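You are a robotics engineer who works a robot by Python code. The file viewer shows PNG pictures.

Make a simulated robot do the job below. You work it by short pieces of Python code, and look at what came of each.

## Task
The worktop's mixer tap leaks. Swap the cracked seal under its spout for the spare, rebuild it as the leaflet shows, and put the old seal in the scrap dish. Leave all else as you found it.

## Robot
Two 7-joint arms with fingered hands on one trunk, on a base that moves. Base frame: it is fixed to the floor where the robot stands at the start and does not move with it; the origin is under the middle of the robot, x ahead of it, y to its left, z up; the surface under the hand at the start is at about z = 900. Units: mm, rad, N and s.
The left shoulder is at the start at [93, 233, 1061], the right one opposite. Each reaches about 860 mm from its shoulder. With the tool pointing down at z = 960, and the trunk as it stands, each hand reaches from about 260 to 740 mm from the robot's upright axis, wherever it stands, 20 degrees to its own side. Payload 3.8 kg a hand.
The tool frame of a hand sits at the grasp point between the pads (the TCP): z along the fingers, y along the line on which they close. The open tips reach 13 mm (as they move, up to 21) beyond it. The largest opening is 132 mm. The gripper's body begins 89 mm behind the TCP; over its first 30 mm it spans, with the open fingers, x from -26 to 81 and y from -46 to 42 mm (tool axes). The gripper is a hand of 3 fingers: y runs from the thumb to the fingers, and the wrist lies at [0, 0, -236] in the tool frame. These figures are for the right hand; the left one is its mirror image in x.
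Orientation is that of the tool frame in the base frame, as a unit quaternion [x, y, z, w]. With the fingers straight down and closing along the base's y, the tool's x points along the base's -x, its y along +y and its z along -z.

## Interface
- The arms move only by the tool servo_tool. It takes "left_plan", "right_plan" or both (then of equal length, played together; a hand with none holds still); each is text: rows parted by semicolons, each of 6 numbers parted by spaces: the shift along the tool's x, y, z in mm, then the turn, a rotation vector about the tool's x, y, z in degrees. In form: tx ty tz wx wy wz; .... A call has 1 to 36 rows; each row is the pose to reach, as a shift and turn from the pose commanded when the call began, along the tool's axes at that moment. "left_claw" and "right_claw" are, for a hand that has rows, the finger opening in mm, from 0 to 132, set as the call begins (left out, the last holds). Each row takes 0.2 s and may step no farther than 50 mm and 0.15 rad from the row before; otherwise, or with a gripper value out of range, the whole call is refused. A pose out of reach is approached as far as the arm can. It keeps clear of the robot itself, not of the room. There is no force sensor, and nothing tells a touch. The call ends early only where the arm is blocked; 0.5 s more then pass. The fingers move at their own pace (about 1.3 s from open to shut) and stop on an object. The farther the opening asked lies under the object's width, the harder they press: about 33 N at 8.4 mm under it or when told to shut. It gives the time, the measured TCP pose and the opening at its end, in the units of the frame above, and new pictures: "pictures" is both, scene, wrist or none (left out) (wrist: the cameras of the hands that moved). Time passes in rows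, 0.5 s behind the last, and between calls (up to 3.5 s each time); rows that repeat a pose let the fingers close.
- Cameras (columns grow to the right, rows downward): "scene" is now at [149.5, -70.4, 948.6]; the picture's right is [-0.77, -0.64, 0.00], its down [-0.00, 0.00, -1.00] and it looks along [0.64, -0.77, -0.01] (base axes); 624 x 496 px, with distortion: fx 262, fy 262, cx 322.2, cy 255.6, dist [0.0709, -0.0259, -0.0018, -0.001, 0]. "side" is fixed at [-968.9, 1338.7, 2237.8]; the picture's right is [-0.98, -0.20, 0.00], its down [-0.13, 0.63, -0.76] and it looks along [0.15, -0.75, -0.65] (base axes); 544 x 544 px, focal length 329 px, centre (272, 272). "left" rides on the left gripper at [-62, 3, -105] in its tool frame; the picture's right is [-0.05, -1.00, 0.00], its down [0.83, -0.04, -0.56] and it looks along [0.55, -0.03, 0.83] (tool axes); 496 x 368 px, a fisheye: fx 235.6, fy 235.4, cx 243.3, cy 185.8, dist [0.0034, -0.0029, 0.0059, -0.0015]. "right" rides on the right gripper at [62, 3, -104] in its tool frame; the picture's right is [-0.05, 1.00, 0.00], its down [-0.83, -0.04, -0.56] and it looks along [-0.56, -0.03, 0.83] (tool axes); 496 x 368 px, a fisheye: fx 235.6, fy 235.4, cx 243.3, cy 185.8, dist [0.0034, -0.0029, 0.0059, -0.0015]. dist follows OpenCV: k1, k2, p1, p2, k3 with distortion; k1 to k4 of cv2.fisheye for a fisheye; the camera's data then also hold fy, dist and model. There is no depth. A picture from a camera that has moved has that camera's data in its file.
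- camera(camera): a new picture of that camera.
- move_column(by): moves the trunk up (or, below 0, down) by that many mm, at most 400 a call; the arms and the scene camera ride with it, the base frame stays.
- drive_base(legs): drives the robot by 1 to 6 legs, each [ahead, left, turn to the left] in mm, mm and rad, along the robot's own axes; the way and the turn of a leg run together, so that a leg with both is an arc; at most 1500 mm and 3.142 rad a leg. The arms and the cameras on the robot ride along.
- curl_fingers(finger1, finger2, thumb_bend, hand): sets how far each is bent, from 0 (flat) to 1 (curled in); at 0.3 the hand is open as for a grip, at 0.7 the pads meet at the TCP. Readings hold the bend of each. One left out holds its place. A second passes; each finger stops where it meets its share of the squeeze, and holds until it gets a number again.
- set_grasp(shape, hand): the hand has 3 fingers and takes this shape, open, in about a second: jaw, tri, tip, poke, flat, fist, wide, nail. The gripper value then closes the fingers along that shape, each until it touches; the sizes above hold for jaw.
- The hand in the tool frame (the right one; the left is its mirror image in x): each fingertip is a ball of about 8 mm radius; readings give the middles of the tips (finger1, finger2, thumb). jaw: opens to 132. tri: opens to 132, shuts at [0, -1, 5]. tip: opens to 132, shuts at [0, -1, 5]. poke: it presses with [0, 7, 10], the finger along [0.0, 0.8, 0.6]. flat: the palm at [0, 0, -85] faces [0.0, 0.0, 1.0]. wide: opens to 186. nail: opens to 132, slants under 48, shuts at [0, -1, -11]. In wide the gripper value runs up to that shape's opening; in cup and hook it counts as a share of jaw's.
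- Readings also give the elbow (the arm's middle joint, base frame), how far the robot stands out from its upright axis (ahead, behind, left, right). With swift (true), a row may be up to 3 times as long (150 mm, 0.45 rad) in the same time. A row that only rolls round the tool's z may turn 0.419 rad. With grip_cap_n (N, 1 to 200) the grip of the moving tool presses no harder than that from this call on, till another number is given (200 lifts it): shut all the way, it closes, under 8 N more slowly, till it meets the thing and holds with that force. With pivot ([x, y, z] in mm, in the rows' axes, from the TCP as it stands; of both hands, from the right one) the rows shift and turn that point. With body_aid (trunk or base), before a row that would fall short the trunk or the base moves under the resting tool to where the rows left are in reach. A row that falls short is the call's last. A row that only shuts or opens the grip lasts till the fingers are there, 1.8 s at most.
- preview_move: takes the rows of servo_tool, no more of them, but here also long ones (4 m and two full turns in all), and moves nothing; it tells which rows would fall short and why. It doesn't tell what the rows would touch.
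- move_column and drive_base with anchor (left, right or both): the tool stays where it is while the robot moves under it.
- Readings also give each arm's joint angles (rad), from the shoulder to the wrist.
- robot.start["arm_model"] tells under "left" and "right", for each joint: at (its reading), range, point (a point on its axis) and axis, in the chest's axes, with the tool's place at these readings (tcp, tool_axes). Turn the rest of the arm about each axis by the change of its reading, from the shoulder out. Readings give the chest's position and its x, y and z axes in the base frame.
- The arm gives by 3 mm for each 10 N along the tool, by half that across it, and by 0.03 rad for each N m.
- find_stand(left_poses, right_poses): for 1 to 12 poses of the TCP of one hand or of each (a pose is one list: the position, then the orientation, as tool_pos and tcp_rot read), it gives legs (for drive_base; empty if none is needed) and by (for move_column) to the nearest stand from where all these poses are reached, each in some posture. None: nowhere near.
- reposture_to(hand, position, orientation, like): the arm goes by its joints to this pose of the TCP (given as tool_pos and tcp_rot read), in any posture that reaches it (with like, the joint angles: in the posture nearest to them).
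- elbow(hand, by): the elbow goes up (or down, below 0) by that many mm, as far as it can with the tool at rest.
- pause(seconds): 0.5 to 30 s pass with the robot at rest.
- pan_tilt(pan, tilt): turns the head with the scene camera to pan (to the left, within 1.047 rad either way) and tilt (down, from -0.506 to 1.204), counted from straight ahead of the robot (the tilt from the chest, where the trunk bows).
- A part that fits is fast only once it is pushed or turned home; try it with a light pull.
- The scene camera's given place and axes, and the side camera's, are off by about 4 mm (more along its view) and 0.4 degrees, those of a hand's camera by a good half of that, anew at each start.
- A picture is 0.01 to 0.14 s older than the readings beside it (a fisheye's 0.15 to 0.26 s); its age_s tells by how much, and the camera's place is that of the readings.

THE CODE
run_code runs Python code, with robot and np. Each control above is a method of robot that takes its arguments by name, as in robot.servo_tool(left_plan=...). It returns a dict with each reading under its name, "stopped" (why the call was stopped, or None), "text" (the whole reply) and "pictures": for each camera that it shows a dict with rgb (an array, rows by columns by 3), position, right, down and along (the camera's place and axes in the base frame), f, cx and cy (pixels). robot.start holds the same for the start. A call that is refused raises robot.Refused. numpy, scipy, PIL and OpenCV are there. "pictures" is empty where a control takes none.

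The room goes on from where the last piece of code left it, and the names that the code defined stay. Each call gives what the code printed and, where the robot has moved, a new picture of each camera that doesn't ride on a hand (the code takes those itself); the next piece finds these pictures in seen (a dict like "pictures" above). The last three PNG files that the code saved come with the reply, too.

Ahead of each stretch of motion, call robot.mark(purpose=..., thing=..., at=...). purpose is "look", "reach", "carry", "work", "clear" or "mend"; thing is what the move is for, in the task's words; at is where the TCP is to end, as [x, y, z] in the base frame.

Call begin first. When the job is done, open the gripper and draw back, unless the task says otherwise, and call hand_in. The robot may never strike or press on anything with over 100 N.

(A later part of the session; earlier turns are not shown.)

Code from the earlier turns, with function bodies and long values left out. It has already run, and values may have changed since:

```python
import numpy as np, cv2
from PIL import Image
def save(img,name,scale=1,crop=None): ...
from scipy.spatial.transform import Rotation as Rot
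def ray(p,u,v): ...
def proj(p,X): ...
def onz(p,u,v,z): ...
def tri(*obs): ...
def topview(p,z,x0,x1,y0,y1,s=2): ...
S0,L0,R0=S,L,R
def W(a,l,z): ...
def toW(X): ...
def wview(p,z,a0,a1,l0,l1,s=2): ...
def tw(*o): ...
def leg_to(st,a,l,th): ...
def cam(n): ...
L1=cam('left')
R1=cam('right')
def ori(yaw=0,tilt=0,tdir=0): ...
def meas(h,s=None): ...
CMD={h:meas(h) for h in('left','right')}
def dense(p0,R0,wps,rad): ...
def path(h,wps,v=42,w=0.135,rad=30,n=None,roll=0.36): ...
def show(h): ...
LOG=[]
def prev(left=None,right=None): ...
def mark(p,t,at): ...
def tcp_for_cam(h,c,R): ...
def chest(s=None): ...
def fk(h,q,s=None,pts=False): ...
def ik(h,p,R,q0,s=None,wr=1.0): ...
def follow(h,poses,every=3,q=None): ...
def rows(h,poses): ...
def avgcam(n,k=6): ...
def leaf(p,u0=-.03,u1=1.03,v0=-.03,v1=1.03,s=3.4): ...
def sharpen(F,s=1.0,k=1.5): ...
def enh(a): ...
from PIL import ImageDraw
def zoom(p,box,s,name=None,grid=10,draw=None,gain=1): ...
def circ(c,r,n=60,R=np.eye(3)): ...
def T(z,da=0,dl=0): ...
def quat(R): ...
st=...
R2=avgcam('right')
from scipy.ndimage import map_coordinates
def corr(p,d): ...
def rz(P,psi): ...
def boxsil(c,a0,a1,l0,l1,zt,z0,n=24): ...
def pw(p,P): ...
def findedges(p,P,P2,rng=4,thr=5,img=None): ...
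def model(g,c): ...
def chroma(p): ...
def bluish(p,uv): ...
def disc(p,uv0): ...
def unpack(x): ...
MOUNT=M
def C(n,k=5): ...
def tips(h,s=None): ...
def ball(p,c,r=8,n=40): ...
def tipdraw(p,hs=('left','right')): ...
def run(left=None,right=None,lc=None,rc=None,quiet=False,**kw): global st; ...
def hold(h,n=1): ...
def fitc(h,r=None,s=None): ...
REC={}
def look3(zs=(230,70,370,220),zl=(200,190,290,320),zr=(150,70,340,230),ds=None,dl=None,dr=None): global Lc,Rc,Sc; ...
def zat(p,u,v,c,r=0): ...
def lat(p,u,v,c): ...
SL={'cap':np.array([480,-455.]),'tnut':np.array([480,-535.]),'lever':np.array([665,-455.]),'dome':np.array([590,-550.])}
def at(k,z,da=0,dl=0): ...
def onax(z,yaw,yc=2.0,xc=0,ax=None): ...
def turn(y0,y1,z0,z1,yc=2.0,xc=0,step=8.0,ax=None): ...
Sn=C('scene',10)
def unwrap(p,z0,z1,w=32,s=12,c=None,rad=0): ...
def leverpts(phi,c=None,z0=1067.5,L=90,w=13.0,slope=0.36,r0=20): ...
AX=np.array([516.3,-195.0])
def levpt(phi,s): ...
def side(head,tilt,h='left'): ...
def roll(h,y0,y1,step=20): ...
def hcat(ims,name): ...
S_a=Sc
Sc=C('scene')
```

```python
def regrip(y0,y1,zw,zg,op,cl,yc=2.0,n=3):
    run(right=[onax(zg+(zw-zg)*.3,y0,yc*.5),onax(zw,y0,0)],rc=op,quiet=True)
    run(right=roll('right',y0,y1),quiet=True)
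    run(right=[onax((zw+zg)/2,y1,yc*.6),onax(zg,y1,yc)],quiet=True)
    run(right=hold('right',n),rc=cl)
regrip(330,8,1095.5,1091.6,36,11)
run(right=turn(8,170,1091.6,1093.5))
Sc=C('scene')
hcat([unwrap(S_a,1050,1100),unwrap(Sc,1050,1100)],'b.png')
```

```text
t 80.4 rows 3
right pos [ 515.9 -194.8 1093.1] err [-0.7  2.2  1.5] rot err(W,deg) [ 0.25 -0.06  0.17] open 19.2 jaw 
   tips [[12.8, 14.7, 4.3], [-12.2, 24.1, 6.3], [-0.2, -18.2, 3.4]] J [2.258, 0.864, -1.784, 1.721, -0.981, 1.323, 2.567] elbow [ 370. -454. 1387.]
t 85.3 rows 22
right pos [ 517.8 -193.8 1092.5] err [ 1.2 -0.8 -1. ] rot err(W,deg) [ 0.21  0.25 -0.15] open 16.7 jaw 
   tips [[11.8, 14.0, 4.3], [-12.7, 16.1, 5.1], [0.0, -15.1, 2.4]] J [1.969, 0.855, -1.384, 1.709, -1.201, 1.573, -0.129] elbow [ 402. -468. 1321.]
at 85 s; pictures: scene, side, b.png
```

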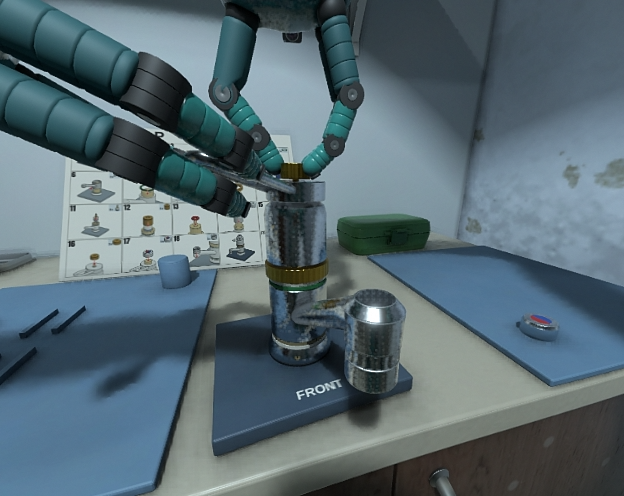

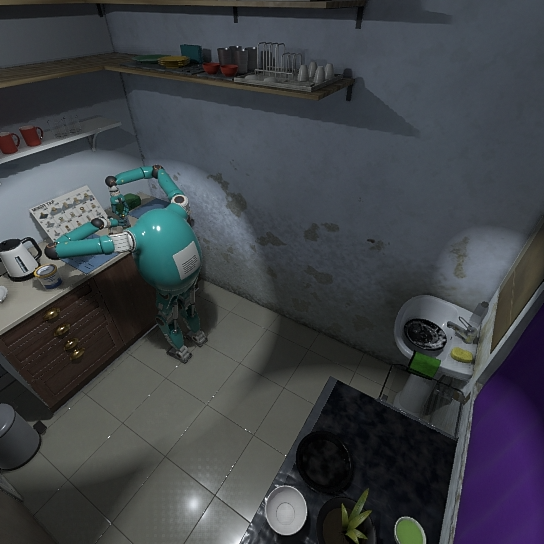

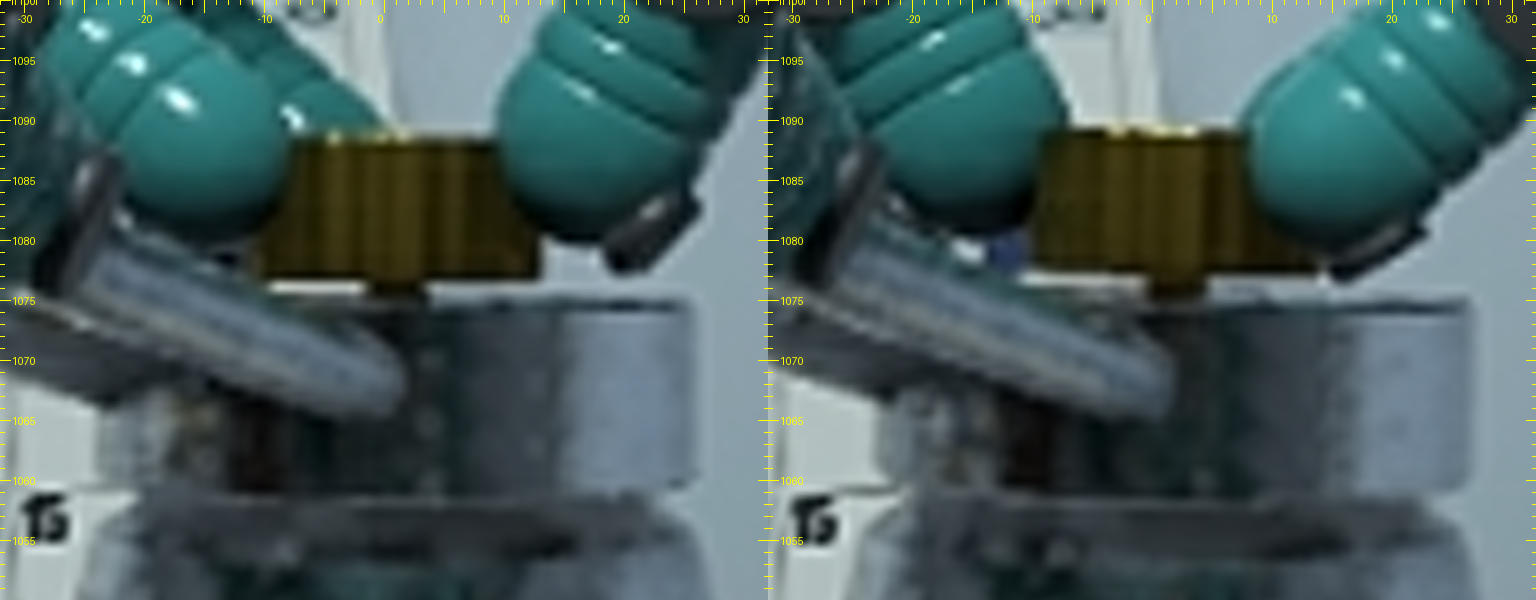

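```python
S_b=Sc
run(right=turn(170,330,1093.5,1096.0))
Sc=C('scene')
hcat([unwrap(S_b,1050,1100),unwrap(Sc,1050,1100)],'b.png')
```

```text
t 89.9 rows 21
right pos [ 516.4 -196.1 1094.8] err [ 1.1  0.6 -1.2] rot err(W,deg) [0.   0.   0.18] open 16.5 jaw 
   tips [[11.8, 14.0, 4.3], [-12.7, 16.1, 5.1], [0.0, -15.1, 2.4]] J [1.777, 0.805, -1.108, 1.717, -1.344, 1.765, -2.864] elbow [ 416. -468. 1263.]
at 90 s; pictures: scene, side, b.png
```

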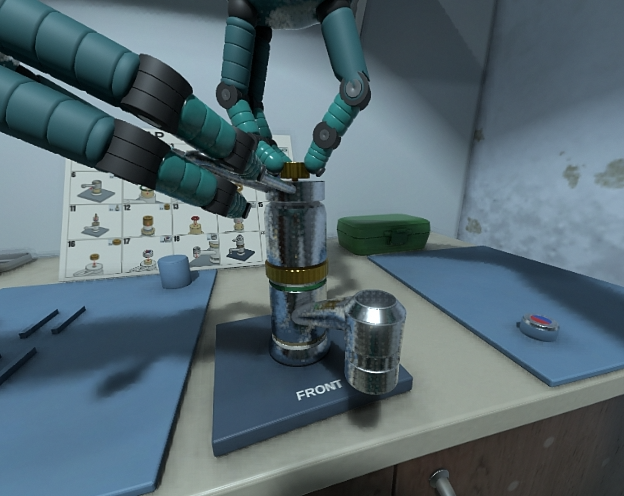

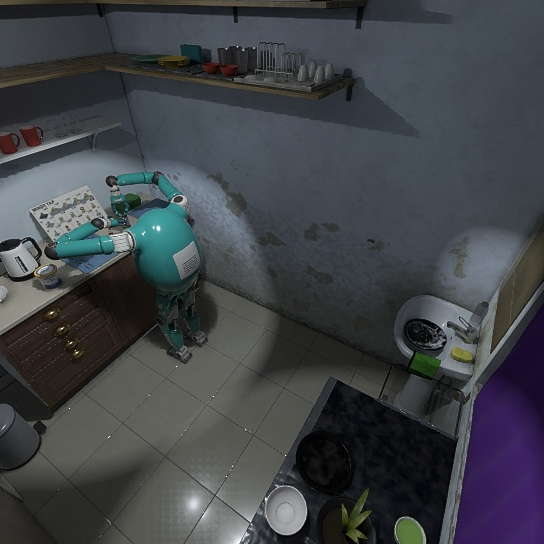

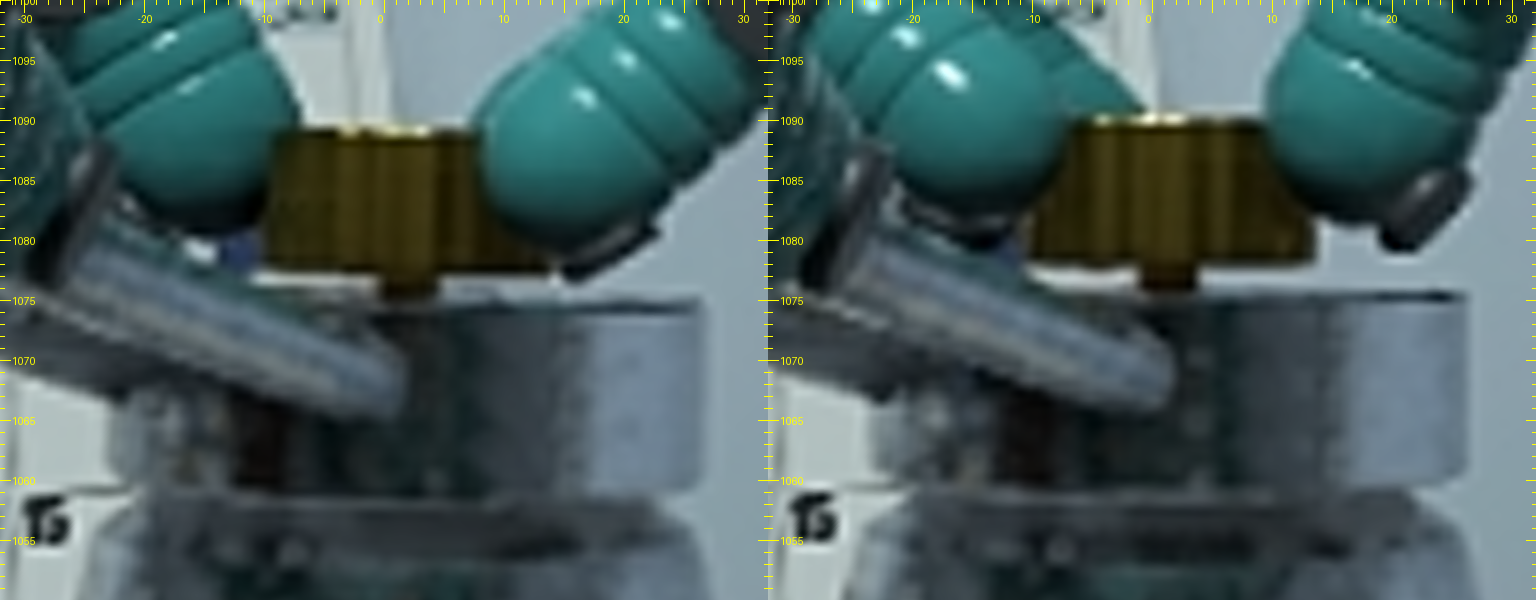

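```python
def spin(h,y0,y1,yc=2.0,xc=0.0,step=16,**kw):
    """pure roll about an upright line through the tool point (xc,yc)"""
    global st
    n=int(np.ceil(abs(y1-y0)/step))+1; t=np.arange(1,n+1); tot=n-1
    s=np.where(t<1.01,t*t/2,np.where(t>tot,tot-(n-t)**2/2,t-.5))/tot
    p0,R0=CMD[h]; piv=p0+R0@[xc,yc,0]
    st=robot.servo_tool(**{h+'_plan':'; '.join('0 0 0 0 0 %.3f'%(-(y1-y0)*k) for k in s)},pivot=[xc,yc,0],**kw); LOG.append(st['text'])
    R1=R0@Rot.from_euler('z',-(y1-y0),degrees=True).as_matrix(); CMD[h]=(piv-R1@[xc,yc,0],R1)
    print('t',st['t'],st['stopped'],[x for x in st['text'].split('\n') if 'short' in x]); show(h)
regrip(330,8,1096,1092.3,36,11)
run(right=[onax(1094.8,8)],quiet=True)
S_a=Sc
try: spin('right',8,330)
except robot.Refused as e: print('REF',e)
Sc=C('scene')
hcat([unwrap(S_a,1050,1100),unwrap(Sc,1050,1100)],'b.png')
```

```text
t 96.9 rows 3
right pos [ 518.1 -196.8 1091.5] err [ 1.5  0.2 -0.8] rot err(W,deg) [ 0.    0.   -0.18] open 18.9 jaw 
   tips [[11.4, 15.0, 4.6], [-12.3, 15.5, 4.2], [-0.5, -15.2, 3.4]] J [2.248, 0.866, -1.775, 1.723, -0.991, 1.326, 2.576] elbow [ 374. -453. 1383.]
t 103.0 None []
right pos [ 516.8 -195.9 1093.6] err [ 1.5  0.9 -1.2] rot err(W,deg) [ 0.11 -0.01 -0.23] open 17.9 jaw 
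   tips [[11.3, 15.0, 3.7], [-11.9, 14.1, 4.1], [0.5, -16.7, 2.7]] J [1.789, 0.812, -1.119, 1.717, -1.333, 1.756, -2.861] elbow [ 417. -473. 1269.]
at 103 s; pictures: scene, side, b.png
```

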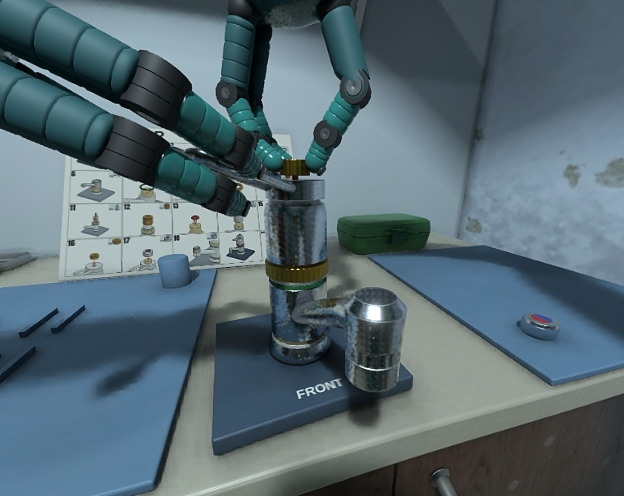

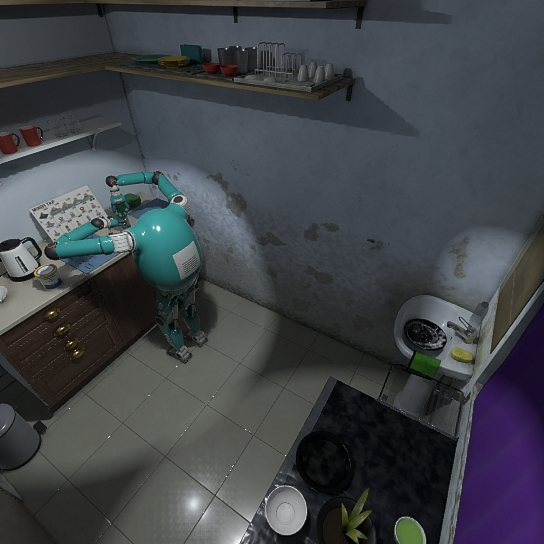

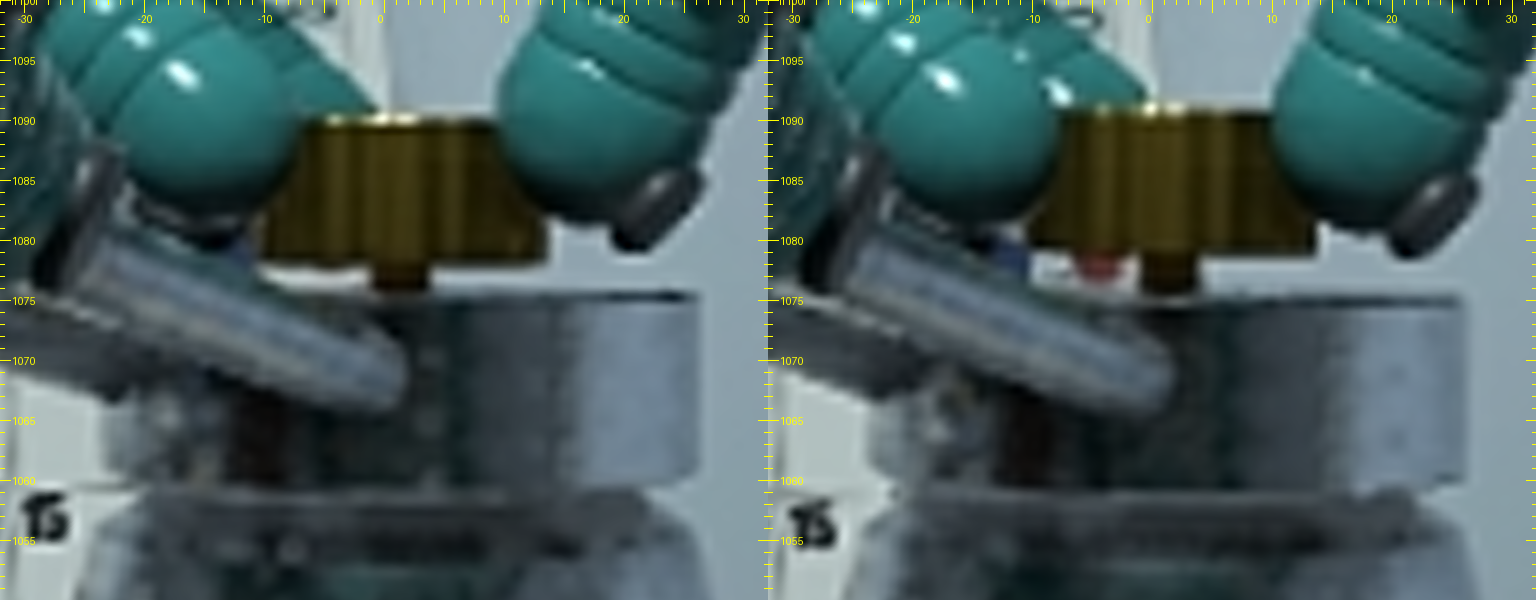

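```python
S_a=Sc
run(right=[onax(1096.3,330),onax(1097.8,330)])
Sc=C('scene')
hcat([unwrap(S_a,1050,1100),unwrap(Sc,1050,1100)],'b.png')
```

```text
t 103.9 rows 2
right pos [ 515.6 -195.2 1095.1] err [ 0.3  1.6 -2.7] rot err(W,deg) [ 0.11 -0.01 -0.23] open 17.3 jaw 
   tips [[11.3, 15.0, 3.7], [-11.9, 14.1, 4.1], [-0.5, -16.0, 2.2]] J [1.791, 0.81, -1.117, 1.717, -1.332, 1.758, -2.859] elbow [ 419. -472. 1269.]
at 104 s; pictures: scene, side, b.png
```

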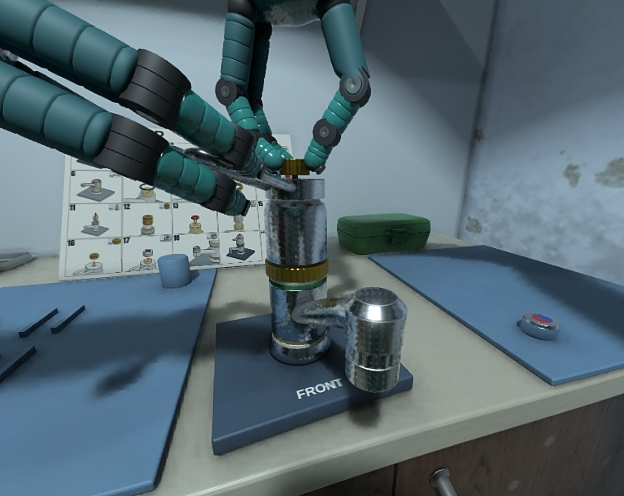

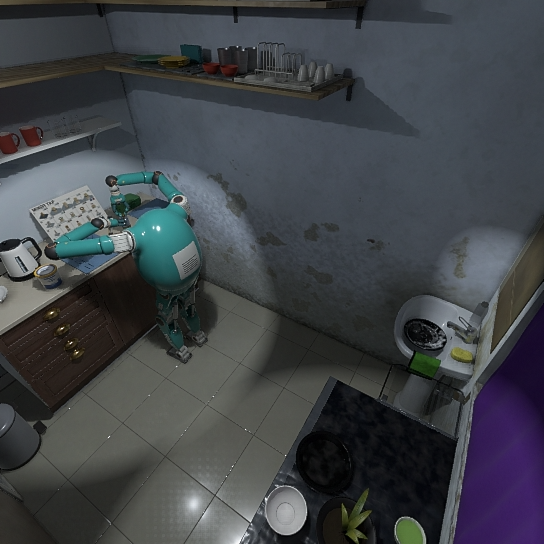

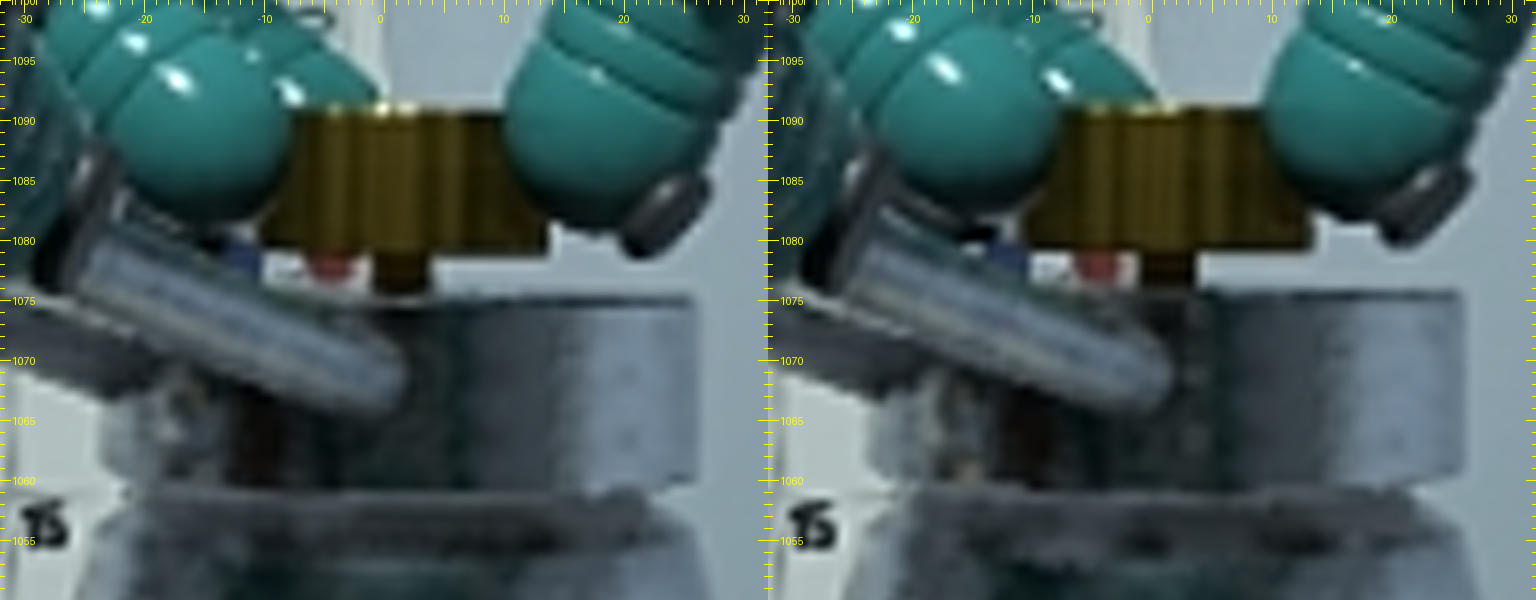

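```python
def profile(p,u0,u1,z0,z1,c=None,rad=0):
    c=AX if c is None else c; o=toW(p['position']); d=np.array(c)-o[:2]; d/=np.linalg.norm(d); e=np.array([d[1],-d[0]])
    zs=np.arange(z0,z1,.05); Z,U=np.meshgrid(zs,np.linspace(u0,u1,9),indexing='ij')
    uv=pw(p,np.concatenate([np.array(c)-d*rad+U[...,None]*e,Z[...,None]],-1))
    return zs,np.stack([map_coordinates(p['rgb'][...,k].astype(float),[uv[...,1],uv[...,0]],order=1).mean(1) for k in range(3)],-1)
def nutbottom(p):
    zs,c=profile(p,6,9,1074,1110); b=c[:,2]; i=np.argmax(b[:200]); j=i+np.argmax(b[i:]<(b[i]+20)/2); return round(zs[j],2)
print(nutbottom(Sn),nutbottom(S_a),nutbottom(Sc))
nb=nutbottom(Sc); strokes=3
for k in range(2):
    zg=max(1092.4,nb+11.5)
    regrip(330,8,zg+3.5,zg,36,11)
    run(right=[onax(zg+3.5,8)],quiet=True)
    spin('right',8,330); strokes+=1
    S_a=Sc; Sc=C('scene'); n2=nutbottom(Sc); print('stroke',strokes,'nut bottom',n2)
    d=n2-nb; nb=n2
    if d>2.2 or d<0.6: break
hcat([unwrap(S_a,1050,1105),unwrap(Sc,1050,1105)],'b.png')
```

```text
1075.0 1078.55 1078.9
t 111.4 rows 3
right pos [ 517.3 -197.8 1091.3] err [ 0.7 -0.8 -1.1] rot err(W,deg) [-0.06 -0.25 -0.18] open 17.9 jaw 
   tips [[11.8, 14.6, 3.9], [-11.2, 15.0, 3.7], [0.3, -14.9, 2.9]] J [2.241, 0.869, -1.761, 1.724, -1.0, 1.337, 2.585] elbow [ 376. -456. 1383.]
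t 116.6 None []
right pos [ 515.3 -197.4 1094.8] err [ 0.  -0.6 -1.1] rot err(W,deg) [0.03 0.34 0.03] open 16.1 jaw 
   tips [[12.3, 15.0, 5.3], [-11.5, 14.6, 5.3], [0.3, -14.9, 2.9]] J [1.778, 0.806, -1.103, 1.717, -1.339, 1.768, -2.859] elbow [ 418. -473. 1265.]
stroke 4 nut bottom 1079.85
t 123.9 rows 3
right pos [ 517.3 -197.5 1092.8] err [ 0.7 -0.5  0.4] rot err(W,deg) [-0.11 -0.03  0.05] open 18.0 jaw 
   tips [[11.8, 14.7, 4.5], [-12.2, 15.2, 5.6], [0.6, -14.4, 3.0]] J [2.231, 0.871, -1.745, 1.723, -1.007, 1.347, 2.587] elbow [ 374. -455. 1378.]
t 129.5 None []
right pos [ 515.  -196.5 1094.9] err [-0.3  0.2 -1. ] rot err(W,deg) [-0.09  0.24  0.29] open 16.6 jaw 
   tips [[11.3, 14.5, 4.9], [-12.2, 15.2, 5.6], [0.6, -14.4, 3.0]] J [1.775, 0.805, -1.098, 1.716, -1.342, 1.773, -2.866] elbow [ 420. -469. 1265.]
stroke 5 nut bottom 1082.0
at 129 s; pictures: scene, side, b.png
```

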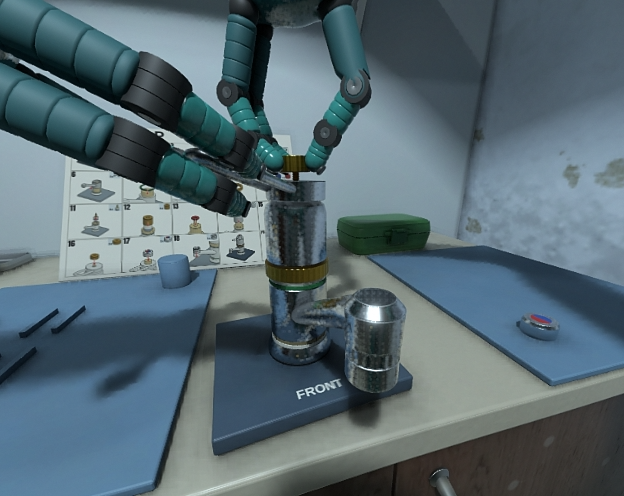

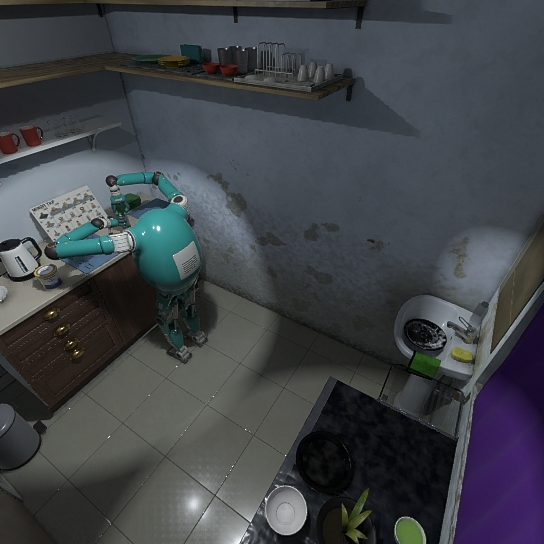

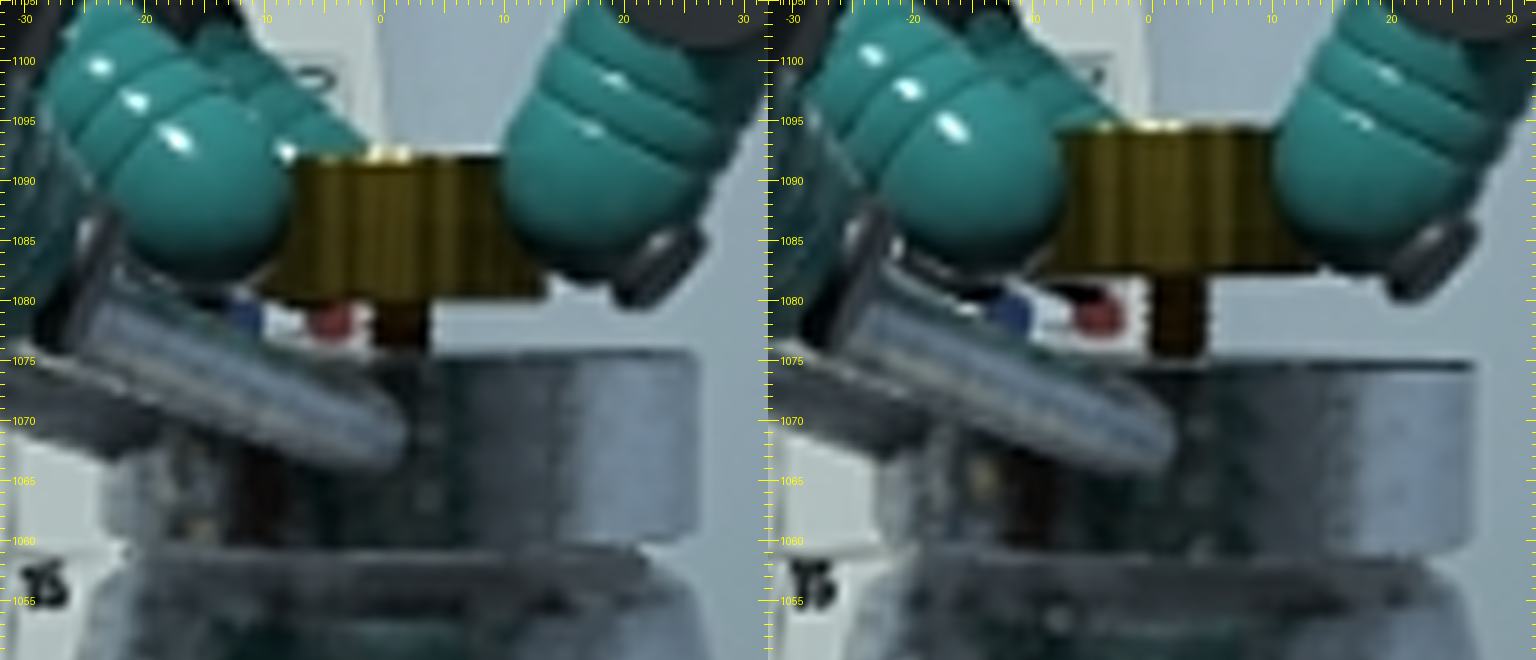

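```python
REC['tnut_free']=dict(cmd=CMD['right'],meas=meas('right'),S=Sc,R=C('right'),nb=nb)
mark('carry','thumb nut of the tap',T(1120))
run(right=path('right',[onax(1100.5,330)],v=2.5))
S_a=Sc; Sc=C('scene'); print(nutbottom(Sc))
hcat([unwrap(S_a,1050,1105),unwrap(Sc,1050,1105)],'b.png')
```

```text
t 130.3 rows 3
right pos [ 518.1 -197.9 1099.5] err [ 2.8 -1.1 -1. ] rot err(W,deg) [-0.1   0.12 -0.07] open 16.6 jaw 
   tips [[11.3, 14.5, 4.9], [-12.2, 15.2, 5.6], [0.6, -14.4, 3.0]] J [1.784, 0.805, -1.094, 1.705, -1.337, 1.782, -2.866] elbow [ 418. -470. 1265.]
1087.15
at 130 s; pictures: scene, side, b.png
```

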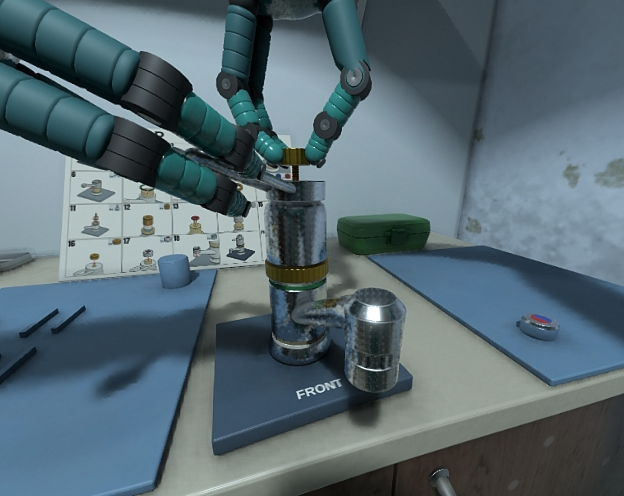

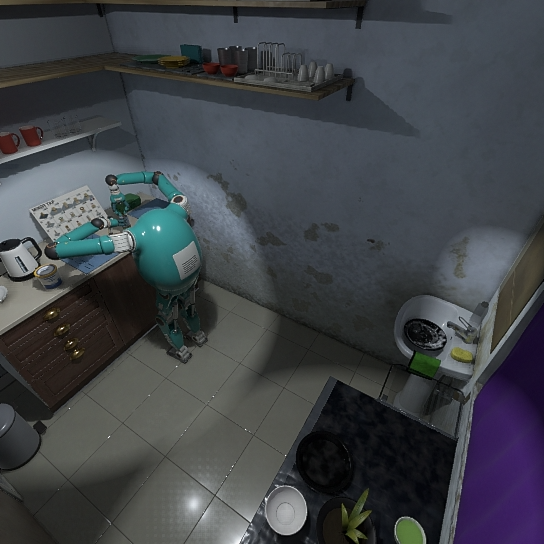

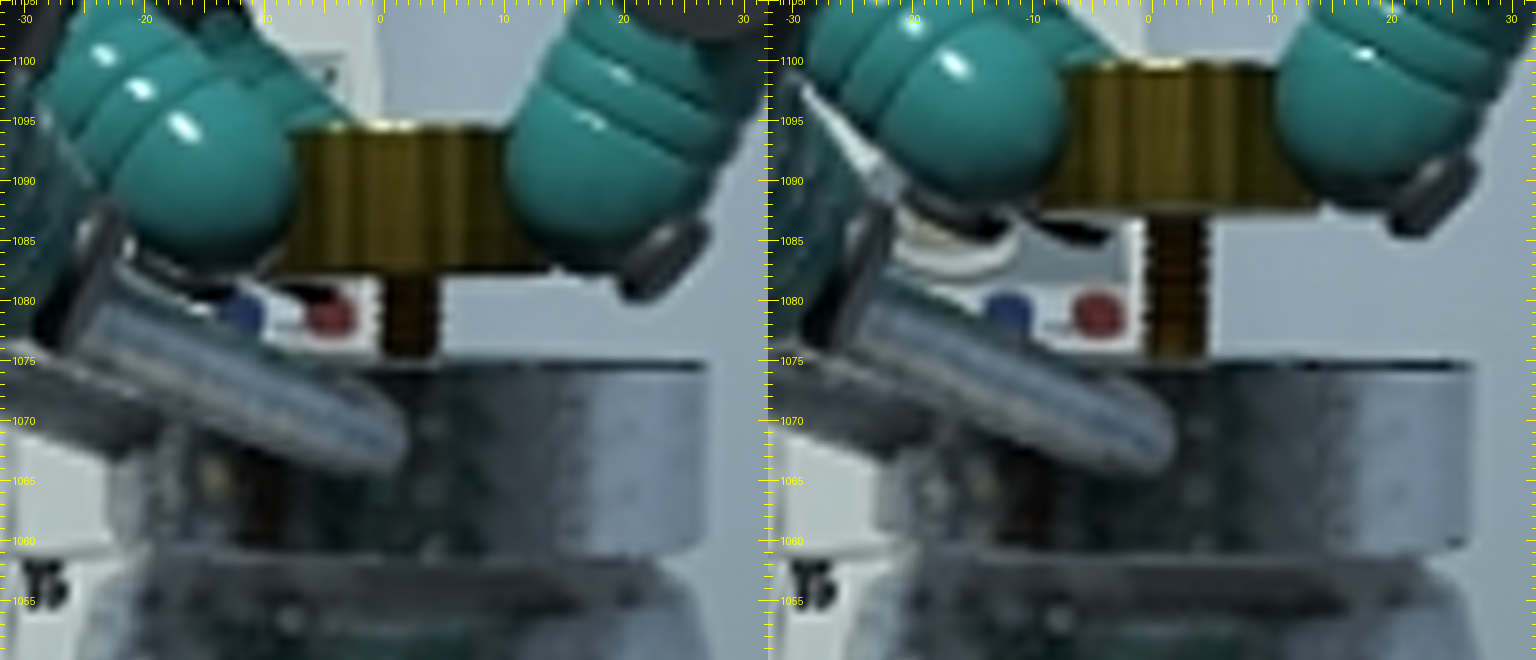

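```python
cR0=corr(R0,MOUNT['right']);cR1=corr(R1,MOUNT['right']);cR2=corr(R2,MOUNT['right']);cL1=corr(L1,MOUNT['left'])
def wv(p,z,a0,a1,l0,l1,s,gain=1.0,draw=None):
    im=Image.fromarray(np.clip(wview(p,z,a0,a1,l0,l1,s)*gain,0,255).astype(np.uint8)); d=ImageDraw.Draw(im)
    for a in range(int(-(-a0//10)*10),int(a1),10): y=(a1-a)*s; d.line([(0,y),(6,y)],fill='yellow'); d.text((8,y-5),str(a),fill='yellow')
    for l in range(int(-(-l0//10)*10),int(l1),10): x=(l1-l)*s; d.line([(x,0),(x,6)],fill='yellow'); d.text((x-10,7),str(l),fill='yellow')
    for P,col in draw or []:
        for q in P: x=(l1-q[1])*s;y=(a1-q[0])*s; d.ellipse([x-1,y-1,x+1,y+1],fill=col)
    return im
hcat([wv(p,911,440,520,-700,-620,6) for p in(cR0,cR1,cR2,cL1)],'a.png')
SL['tnut']=np.array([474,-660.])
P=path('right',[onax(1125,330)+(10,),(T(1140,-10,-130),ori(290)),(at('tnut',1030),ori(195)),(at('tnut',950),ori(180),25)],rad=50)
prev(right=P); follow('right',P,5)
```

```text
24 rows: every row is in reach
right fingertips at the last pose, as now bent (base frame): [[221.0, -802.0, 945.0], [199.0, -794.0, 945.0], [220.0, -770.0, 947.0]]
0 [ 1.79  0.8  -1.09  1.7  -1.33  1.79 -2.86] 0.0 [ 417. -470. 1271.]
5 [ 1.79  1.03 -1.07  1.78 -1.25  1.82 -2.55] 0.0 [ 383. -533. 1288.]
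10 [ 1.68  1.39 -1.1   1.89 -1.24  1.76 -2.17] 0.0 [ 302. -621. 1283.]
15 [ 1.52  1.69 -1.18  1.85 -1.28  1.63 -1.9 ] 0.0 [ 215. -665. 1280.]
20 [ 1.37  1.82 -1.3   1.67 -1.3   1.45 -1.62] 0.0 [ 177. -676. 1276.]
23 [ 1.27  1.78 -1.37  1.67 -1.33  1.29 -1.41] 0.0 [ 185. -678. 1263.]
at 130 s; pictures: scene, side, a.png
```

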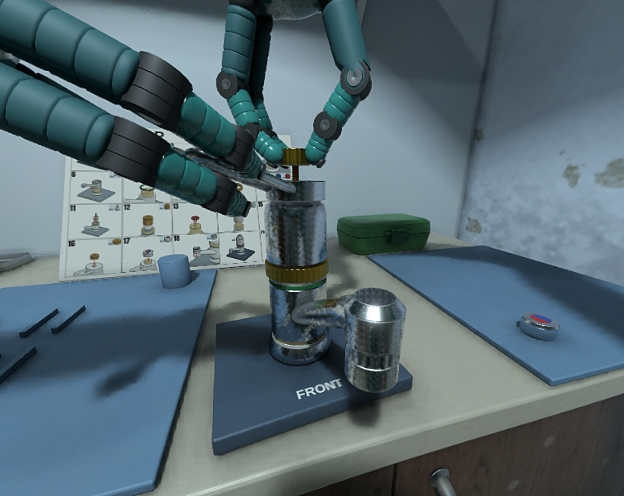

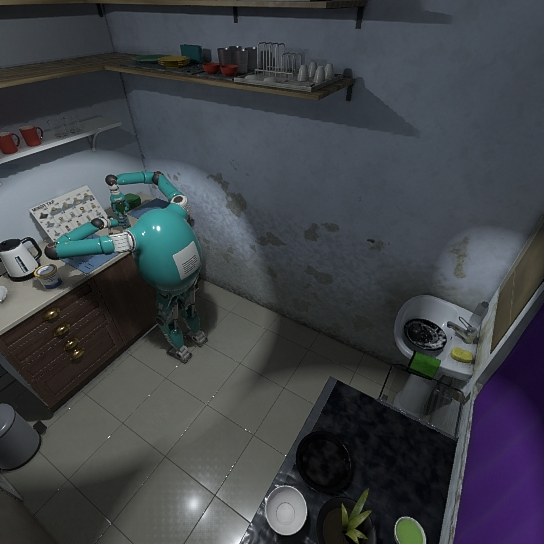

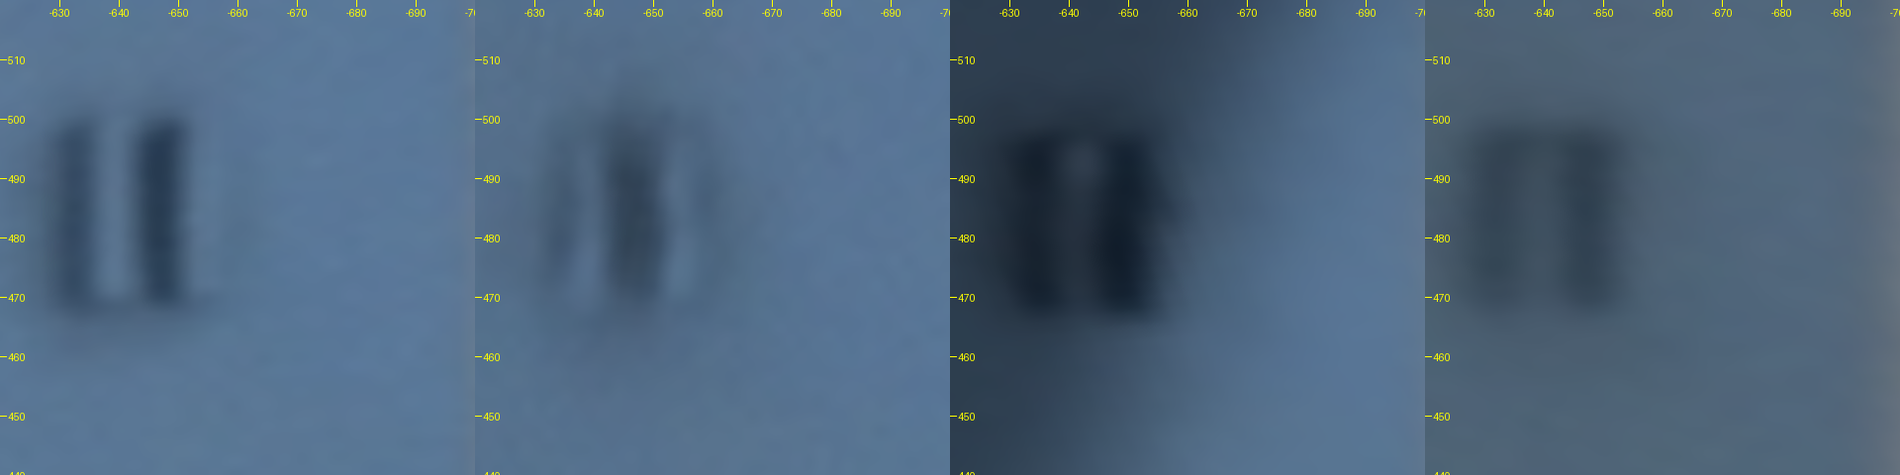

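```python
SL['tnut']=np.array([484,-646.])
mark('carry','thumb nut of the tap',at('tnut',926))
P=path('right',[onax(1125,330)+(10,),(T(1140,-10,-130),ori(290)),(at('tnut',1030),ori(195)),onax(952,180,ax=SL['tnut'])+(25,)],rad=50)
run(right=P)
Rc=C('right');Sc=C('scene')
hcat([wv(Rc,912,450,530,-690,-600,8),zoom(Rc,(170,80,320,220),5)],'a.png')
unwrap(Sc,1050,1105).save('b.png')
```

```text
t 135.5 rows 24
right pos [ 482.2 -645.7  950.2] err [-1.8 -1.7 -1.8] rot err(W,deg) [-0.02  0.11 -0.05] open 16.6 jaw 
   tips [[11.3, 14.5, 4.9], [-12.2, 15.2, 5.6], [0.6, -14.4, 3.0]] J [1.267, 1.735, -1.36, 1.669, -1.349, 1.3, -1.37] elbow [ 193. -676. 1260.]
at 136 s; pictures: scene, side, a.png, b.png
```

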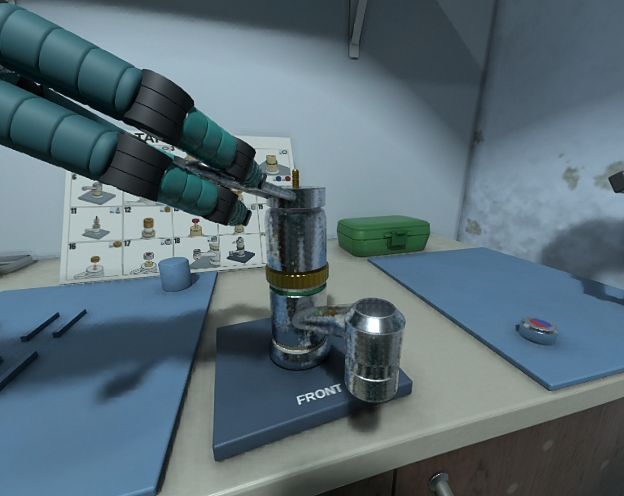

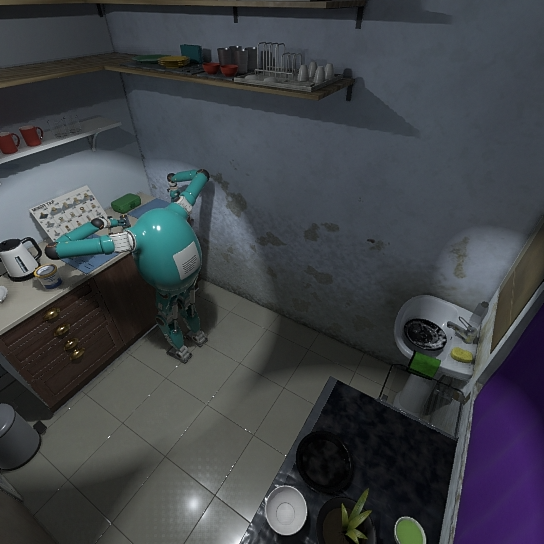

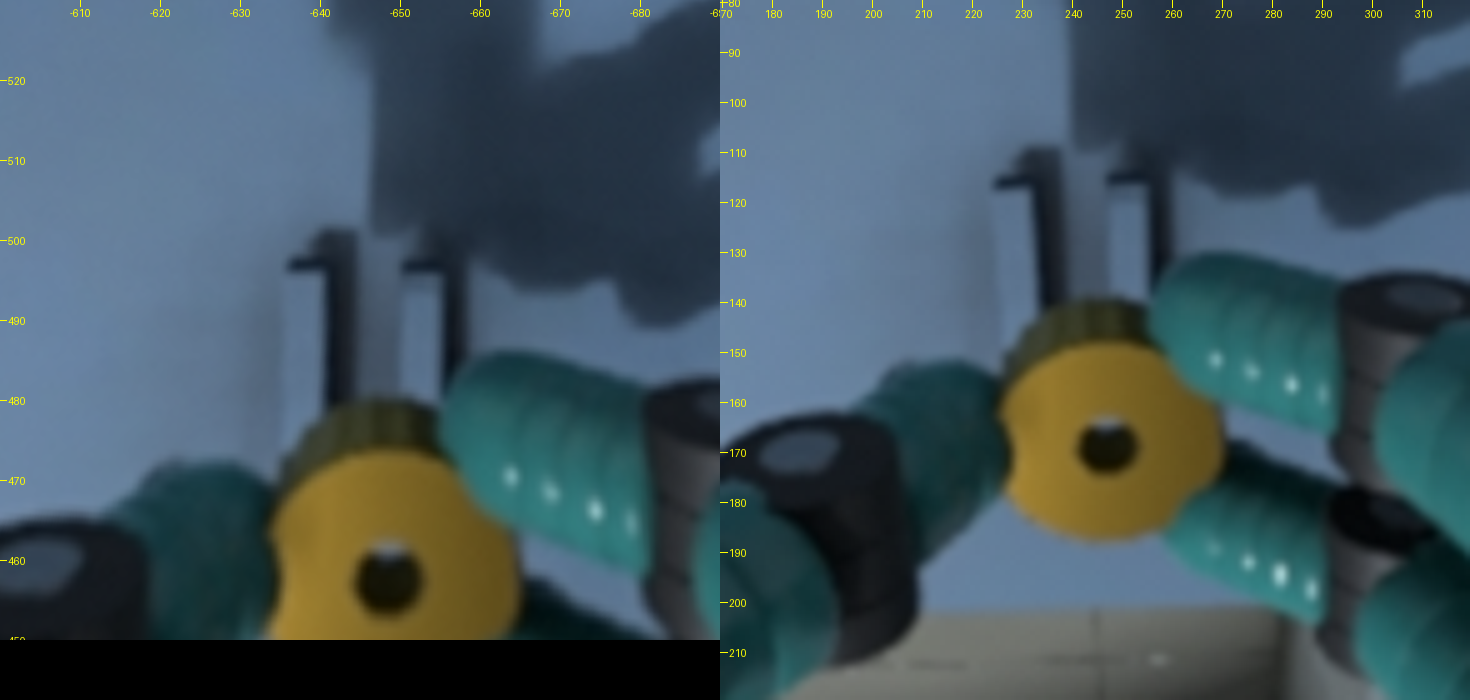

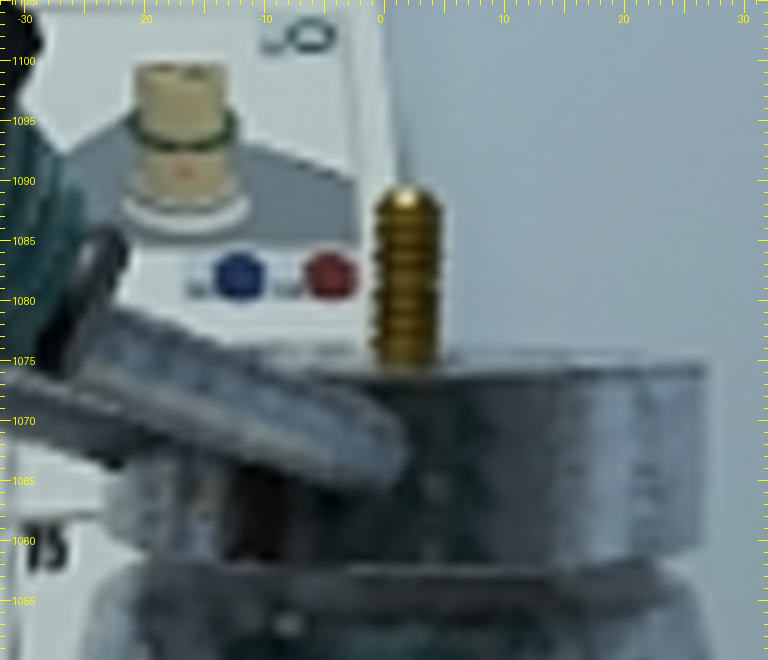

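```python
def onW(p,u,v,z): return toW(onz(p,u,v,z))
n_=onW(Rc,246.6,168.3,meas('right')[0][2]-0.7); print(n_)
REC['tnut_inhand']=dict(R=Rc,uv=(246.6,168.3))
d=np.array([482.5,-645.5])-n_[:2]; print(d)
p=CMD['right'][0]+[d[0]*.6,d[1]*.7,0]
run(right=path('right',[([p[0],p[1],933],None,12),([p[0],p[1],925.3],None,4)]))
run(right=hold('right',2),rc=38)
Rc=C('right'); REC['tnut_down']=dict(cmd=CMD['right'],meas=meas('right'),R=Rc)
zoom(Rc,(170,80,320,220),5,'a.png')
```

```text
[ 479.434 -648.853  949.5  ]
[3.066 3.353]
t 137.0 rows 5
right pos [ 485.7 -642.7  926.4] err [-0.2 -1.   1.1] rot err(W,deg) [0.   0.   0.06] open 16.7 jaw 
   tips [[12.6, 14.5, 3.4], [-12.2, 15.2, 5.6], [0.6, -14.4, 3.0]] J [1.23, 1.698, -1.372, 1.66, -1.372, 1.246, -1.358] elbow [ 204. -673. 1252.]
t 138.4 rows 2
right pos [ 485.5 -641.7  926. ] err [-0.3 -0.1  0.7] rot err(W,deg) [0.11 0.02 0.06] open 38.9 jaw 
   tips [[11.6, 26.5, 5.2], [-12.4, 27.6, 5.3], [0.4, -27.8, 3.6]] J [1.229, 1.698, -1.374, 1.66, -1.372, 1.244, -1.358] elbow [ 201. -674. 1250.]
at 138 s; pictures: scene, side, a.png
```

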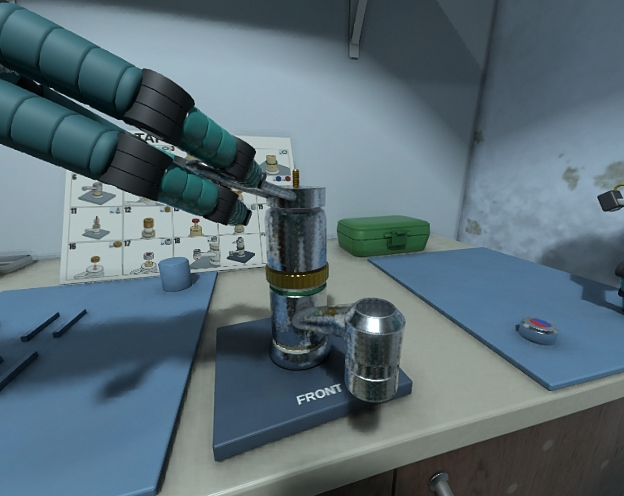

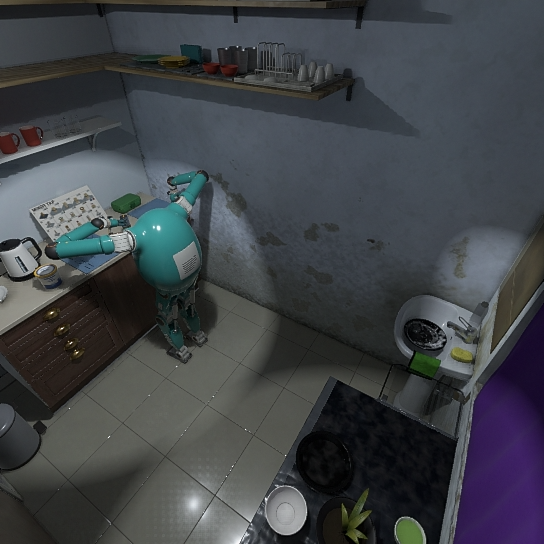

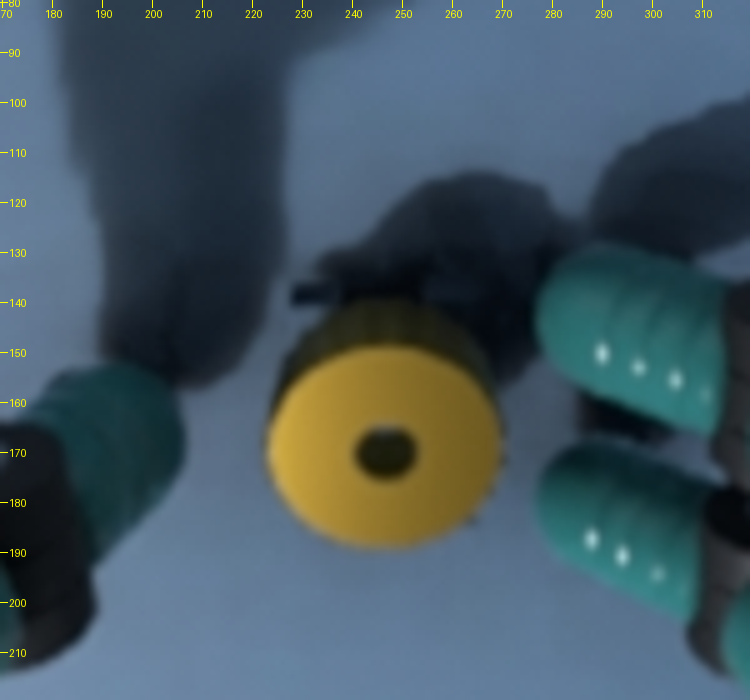

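```python
mark('reach','lever of the tap',T(1072))
p=CMD['right'][0]
P=path('right',[([p[0],p[1],975],None,25),(np.array([495,-480,1110]),ori(165)),(T(1145,0,-45),ori(140)),onax(1104,135,1.2)+(16,)],rad=50)
run(right=P,rc=68)
Rc=C('right');Sc=C('scene')
d=[(leverpts(135,z0=1068.5,slope=.29,L=88,w=12.5),'red'),(circ(T(1075.3),24.7),'yellow'),(circ(T(1089),2),'yellow')]
hcat([zoom(Rc,(150,80,340,290),5,draw=d),zoom(Sc,(170,110,370,230),5,draw=d)],'a.png')
```

```text
t 142.4 rows 18
right pos [ 517.8 -192.7 1103.8] err [ 0.6  1.4 -0.2] rot err(W,deg) [ 0.27  0.18 -0.07] open 66.9 jaw 
   tips [[11.9, 41.5, 5.5], [-12.2, 42.0, 5.8], [0.0, -43.5, 4.0]] J [1.918, 0.843, -1.276, 1.695, -1.234, 1.655, 0.501] elbow [ 408. -470. 1306.]
at 142 s; pictures: scene, side, a.png
```

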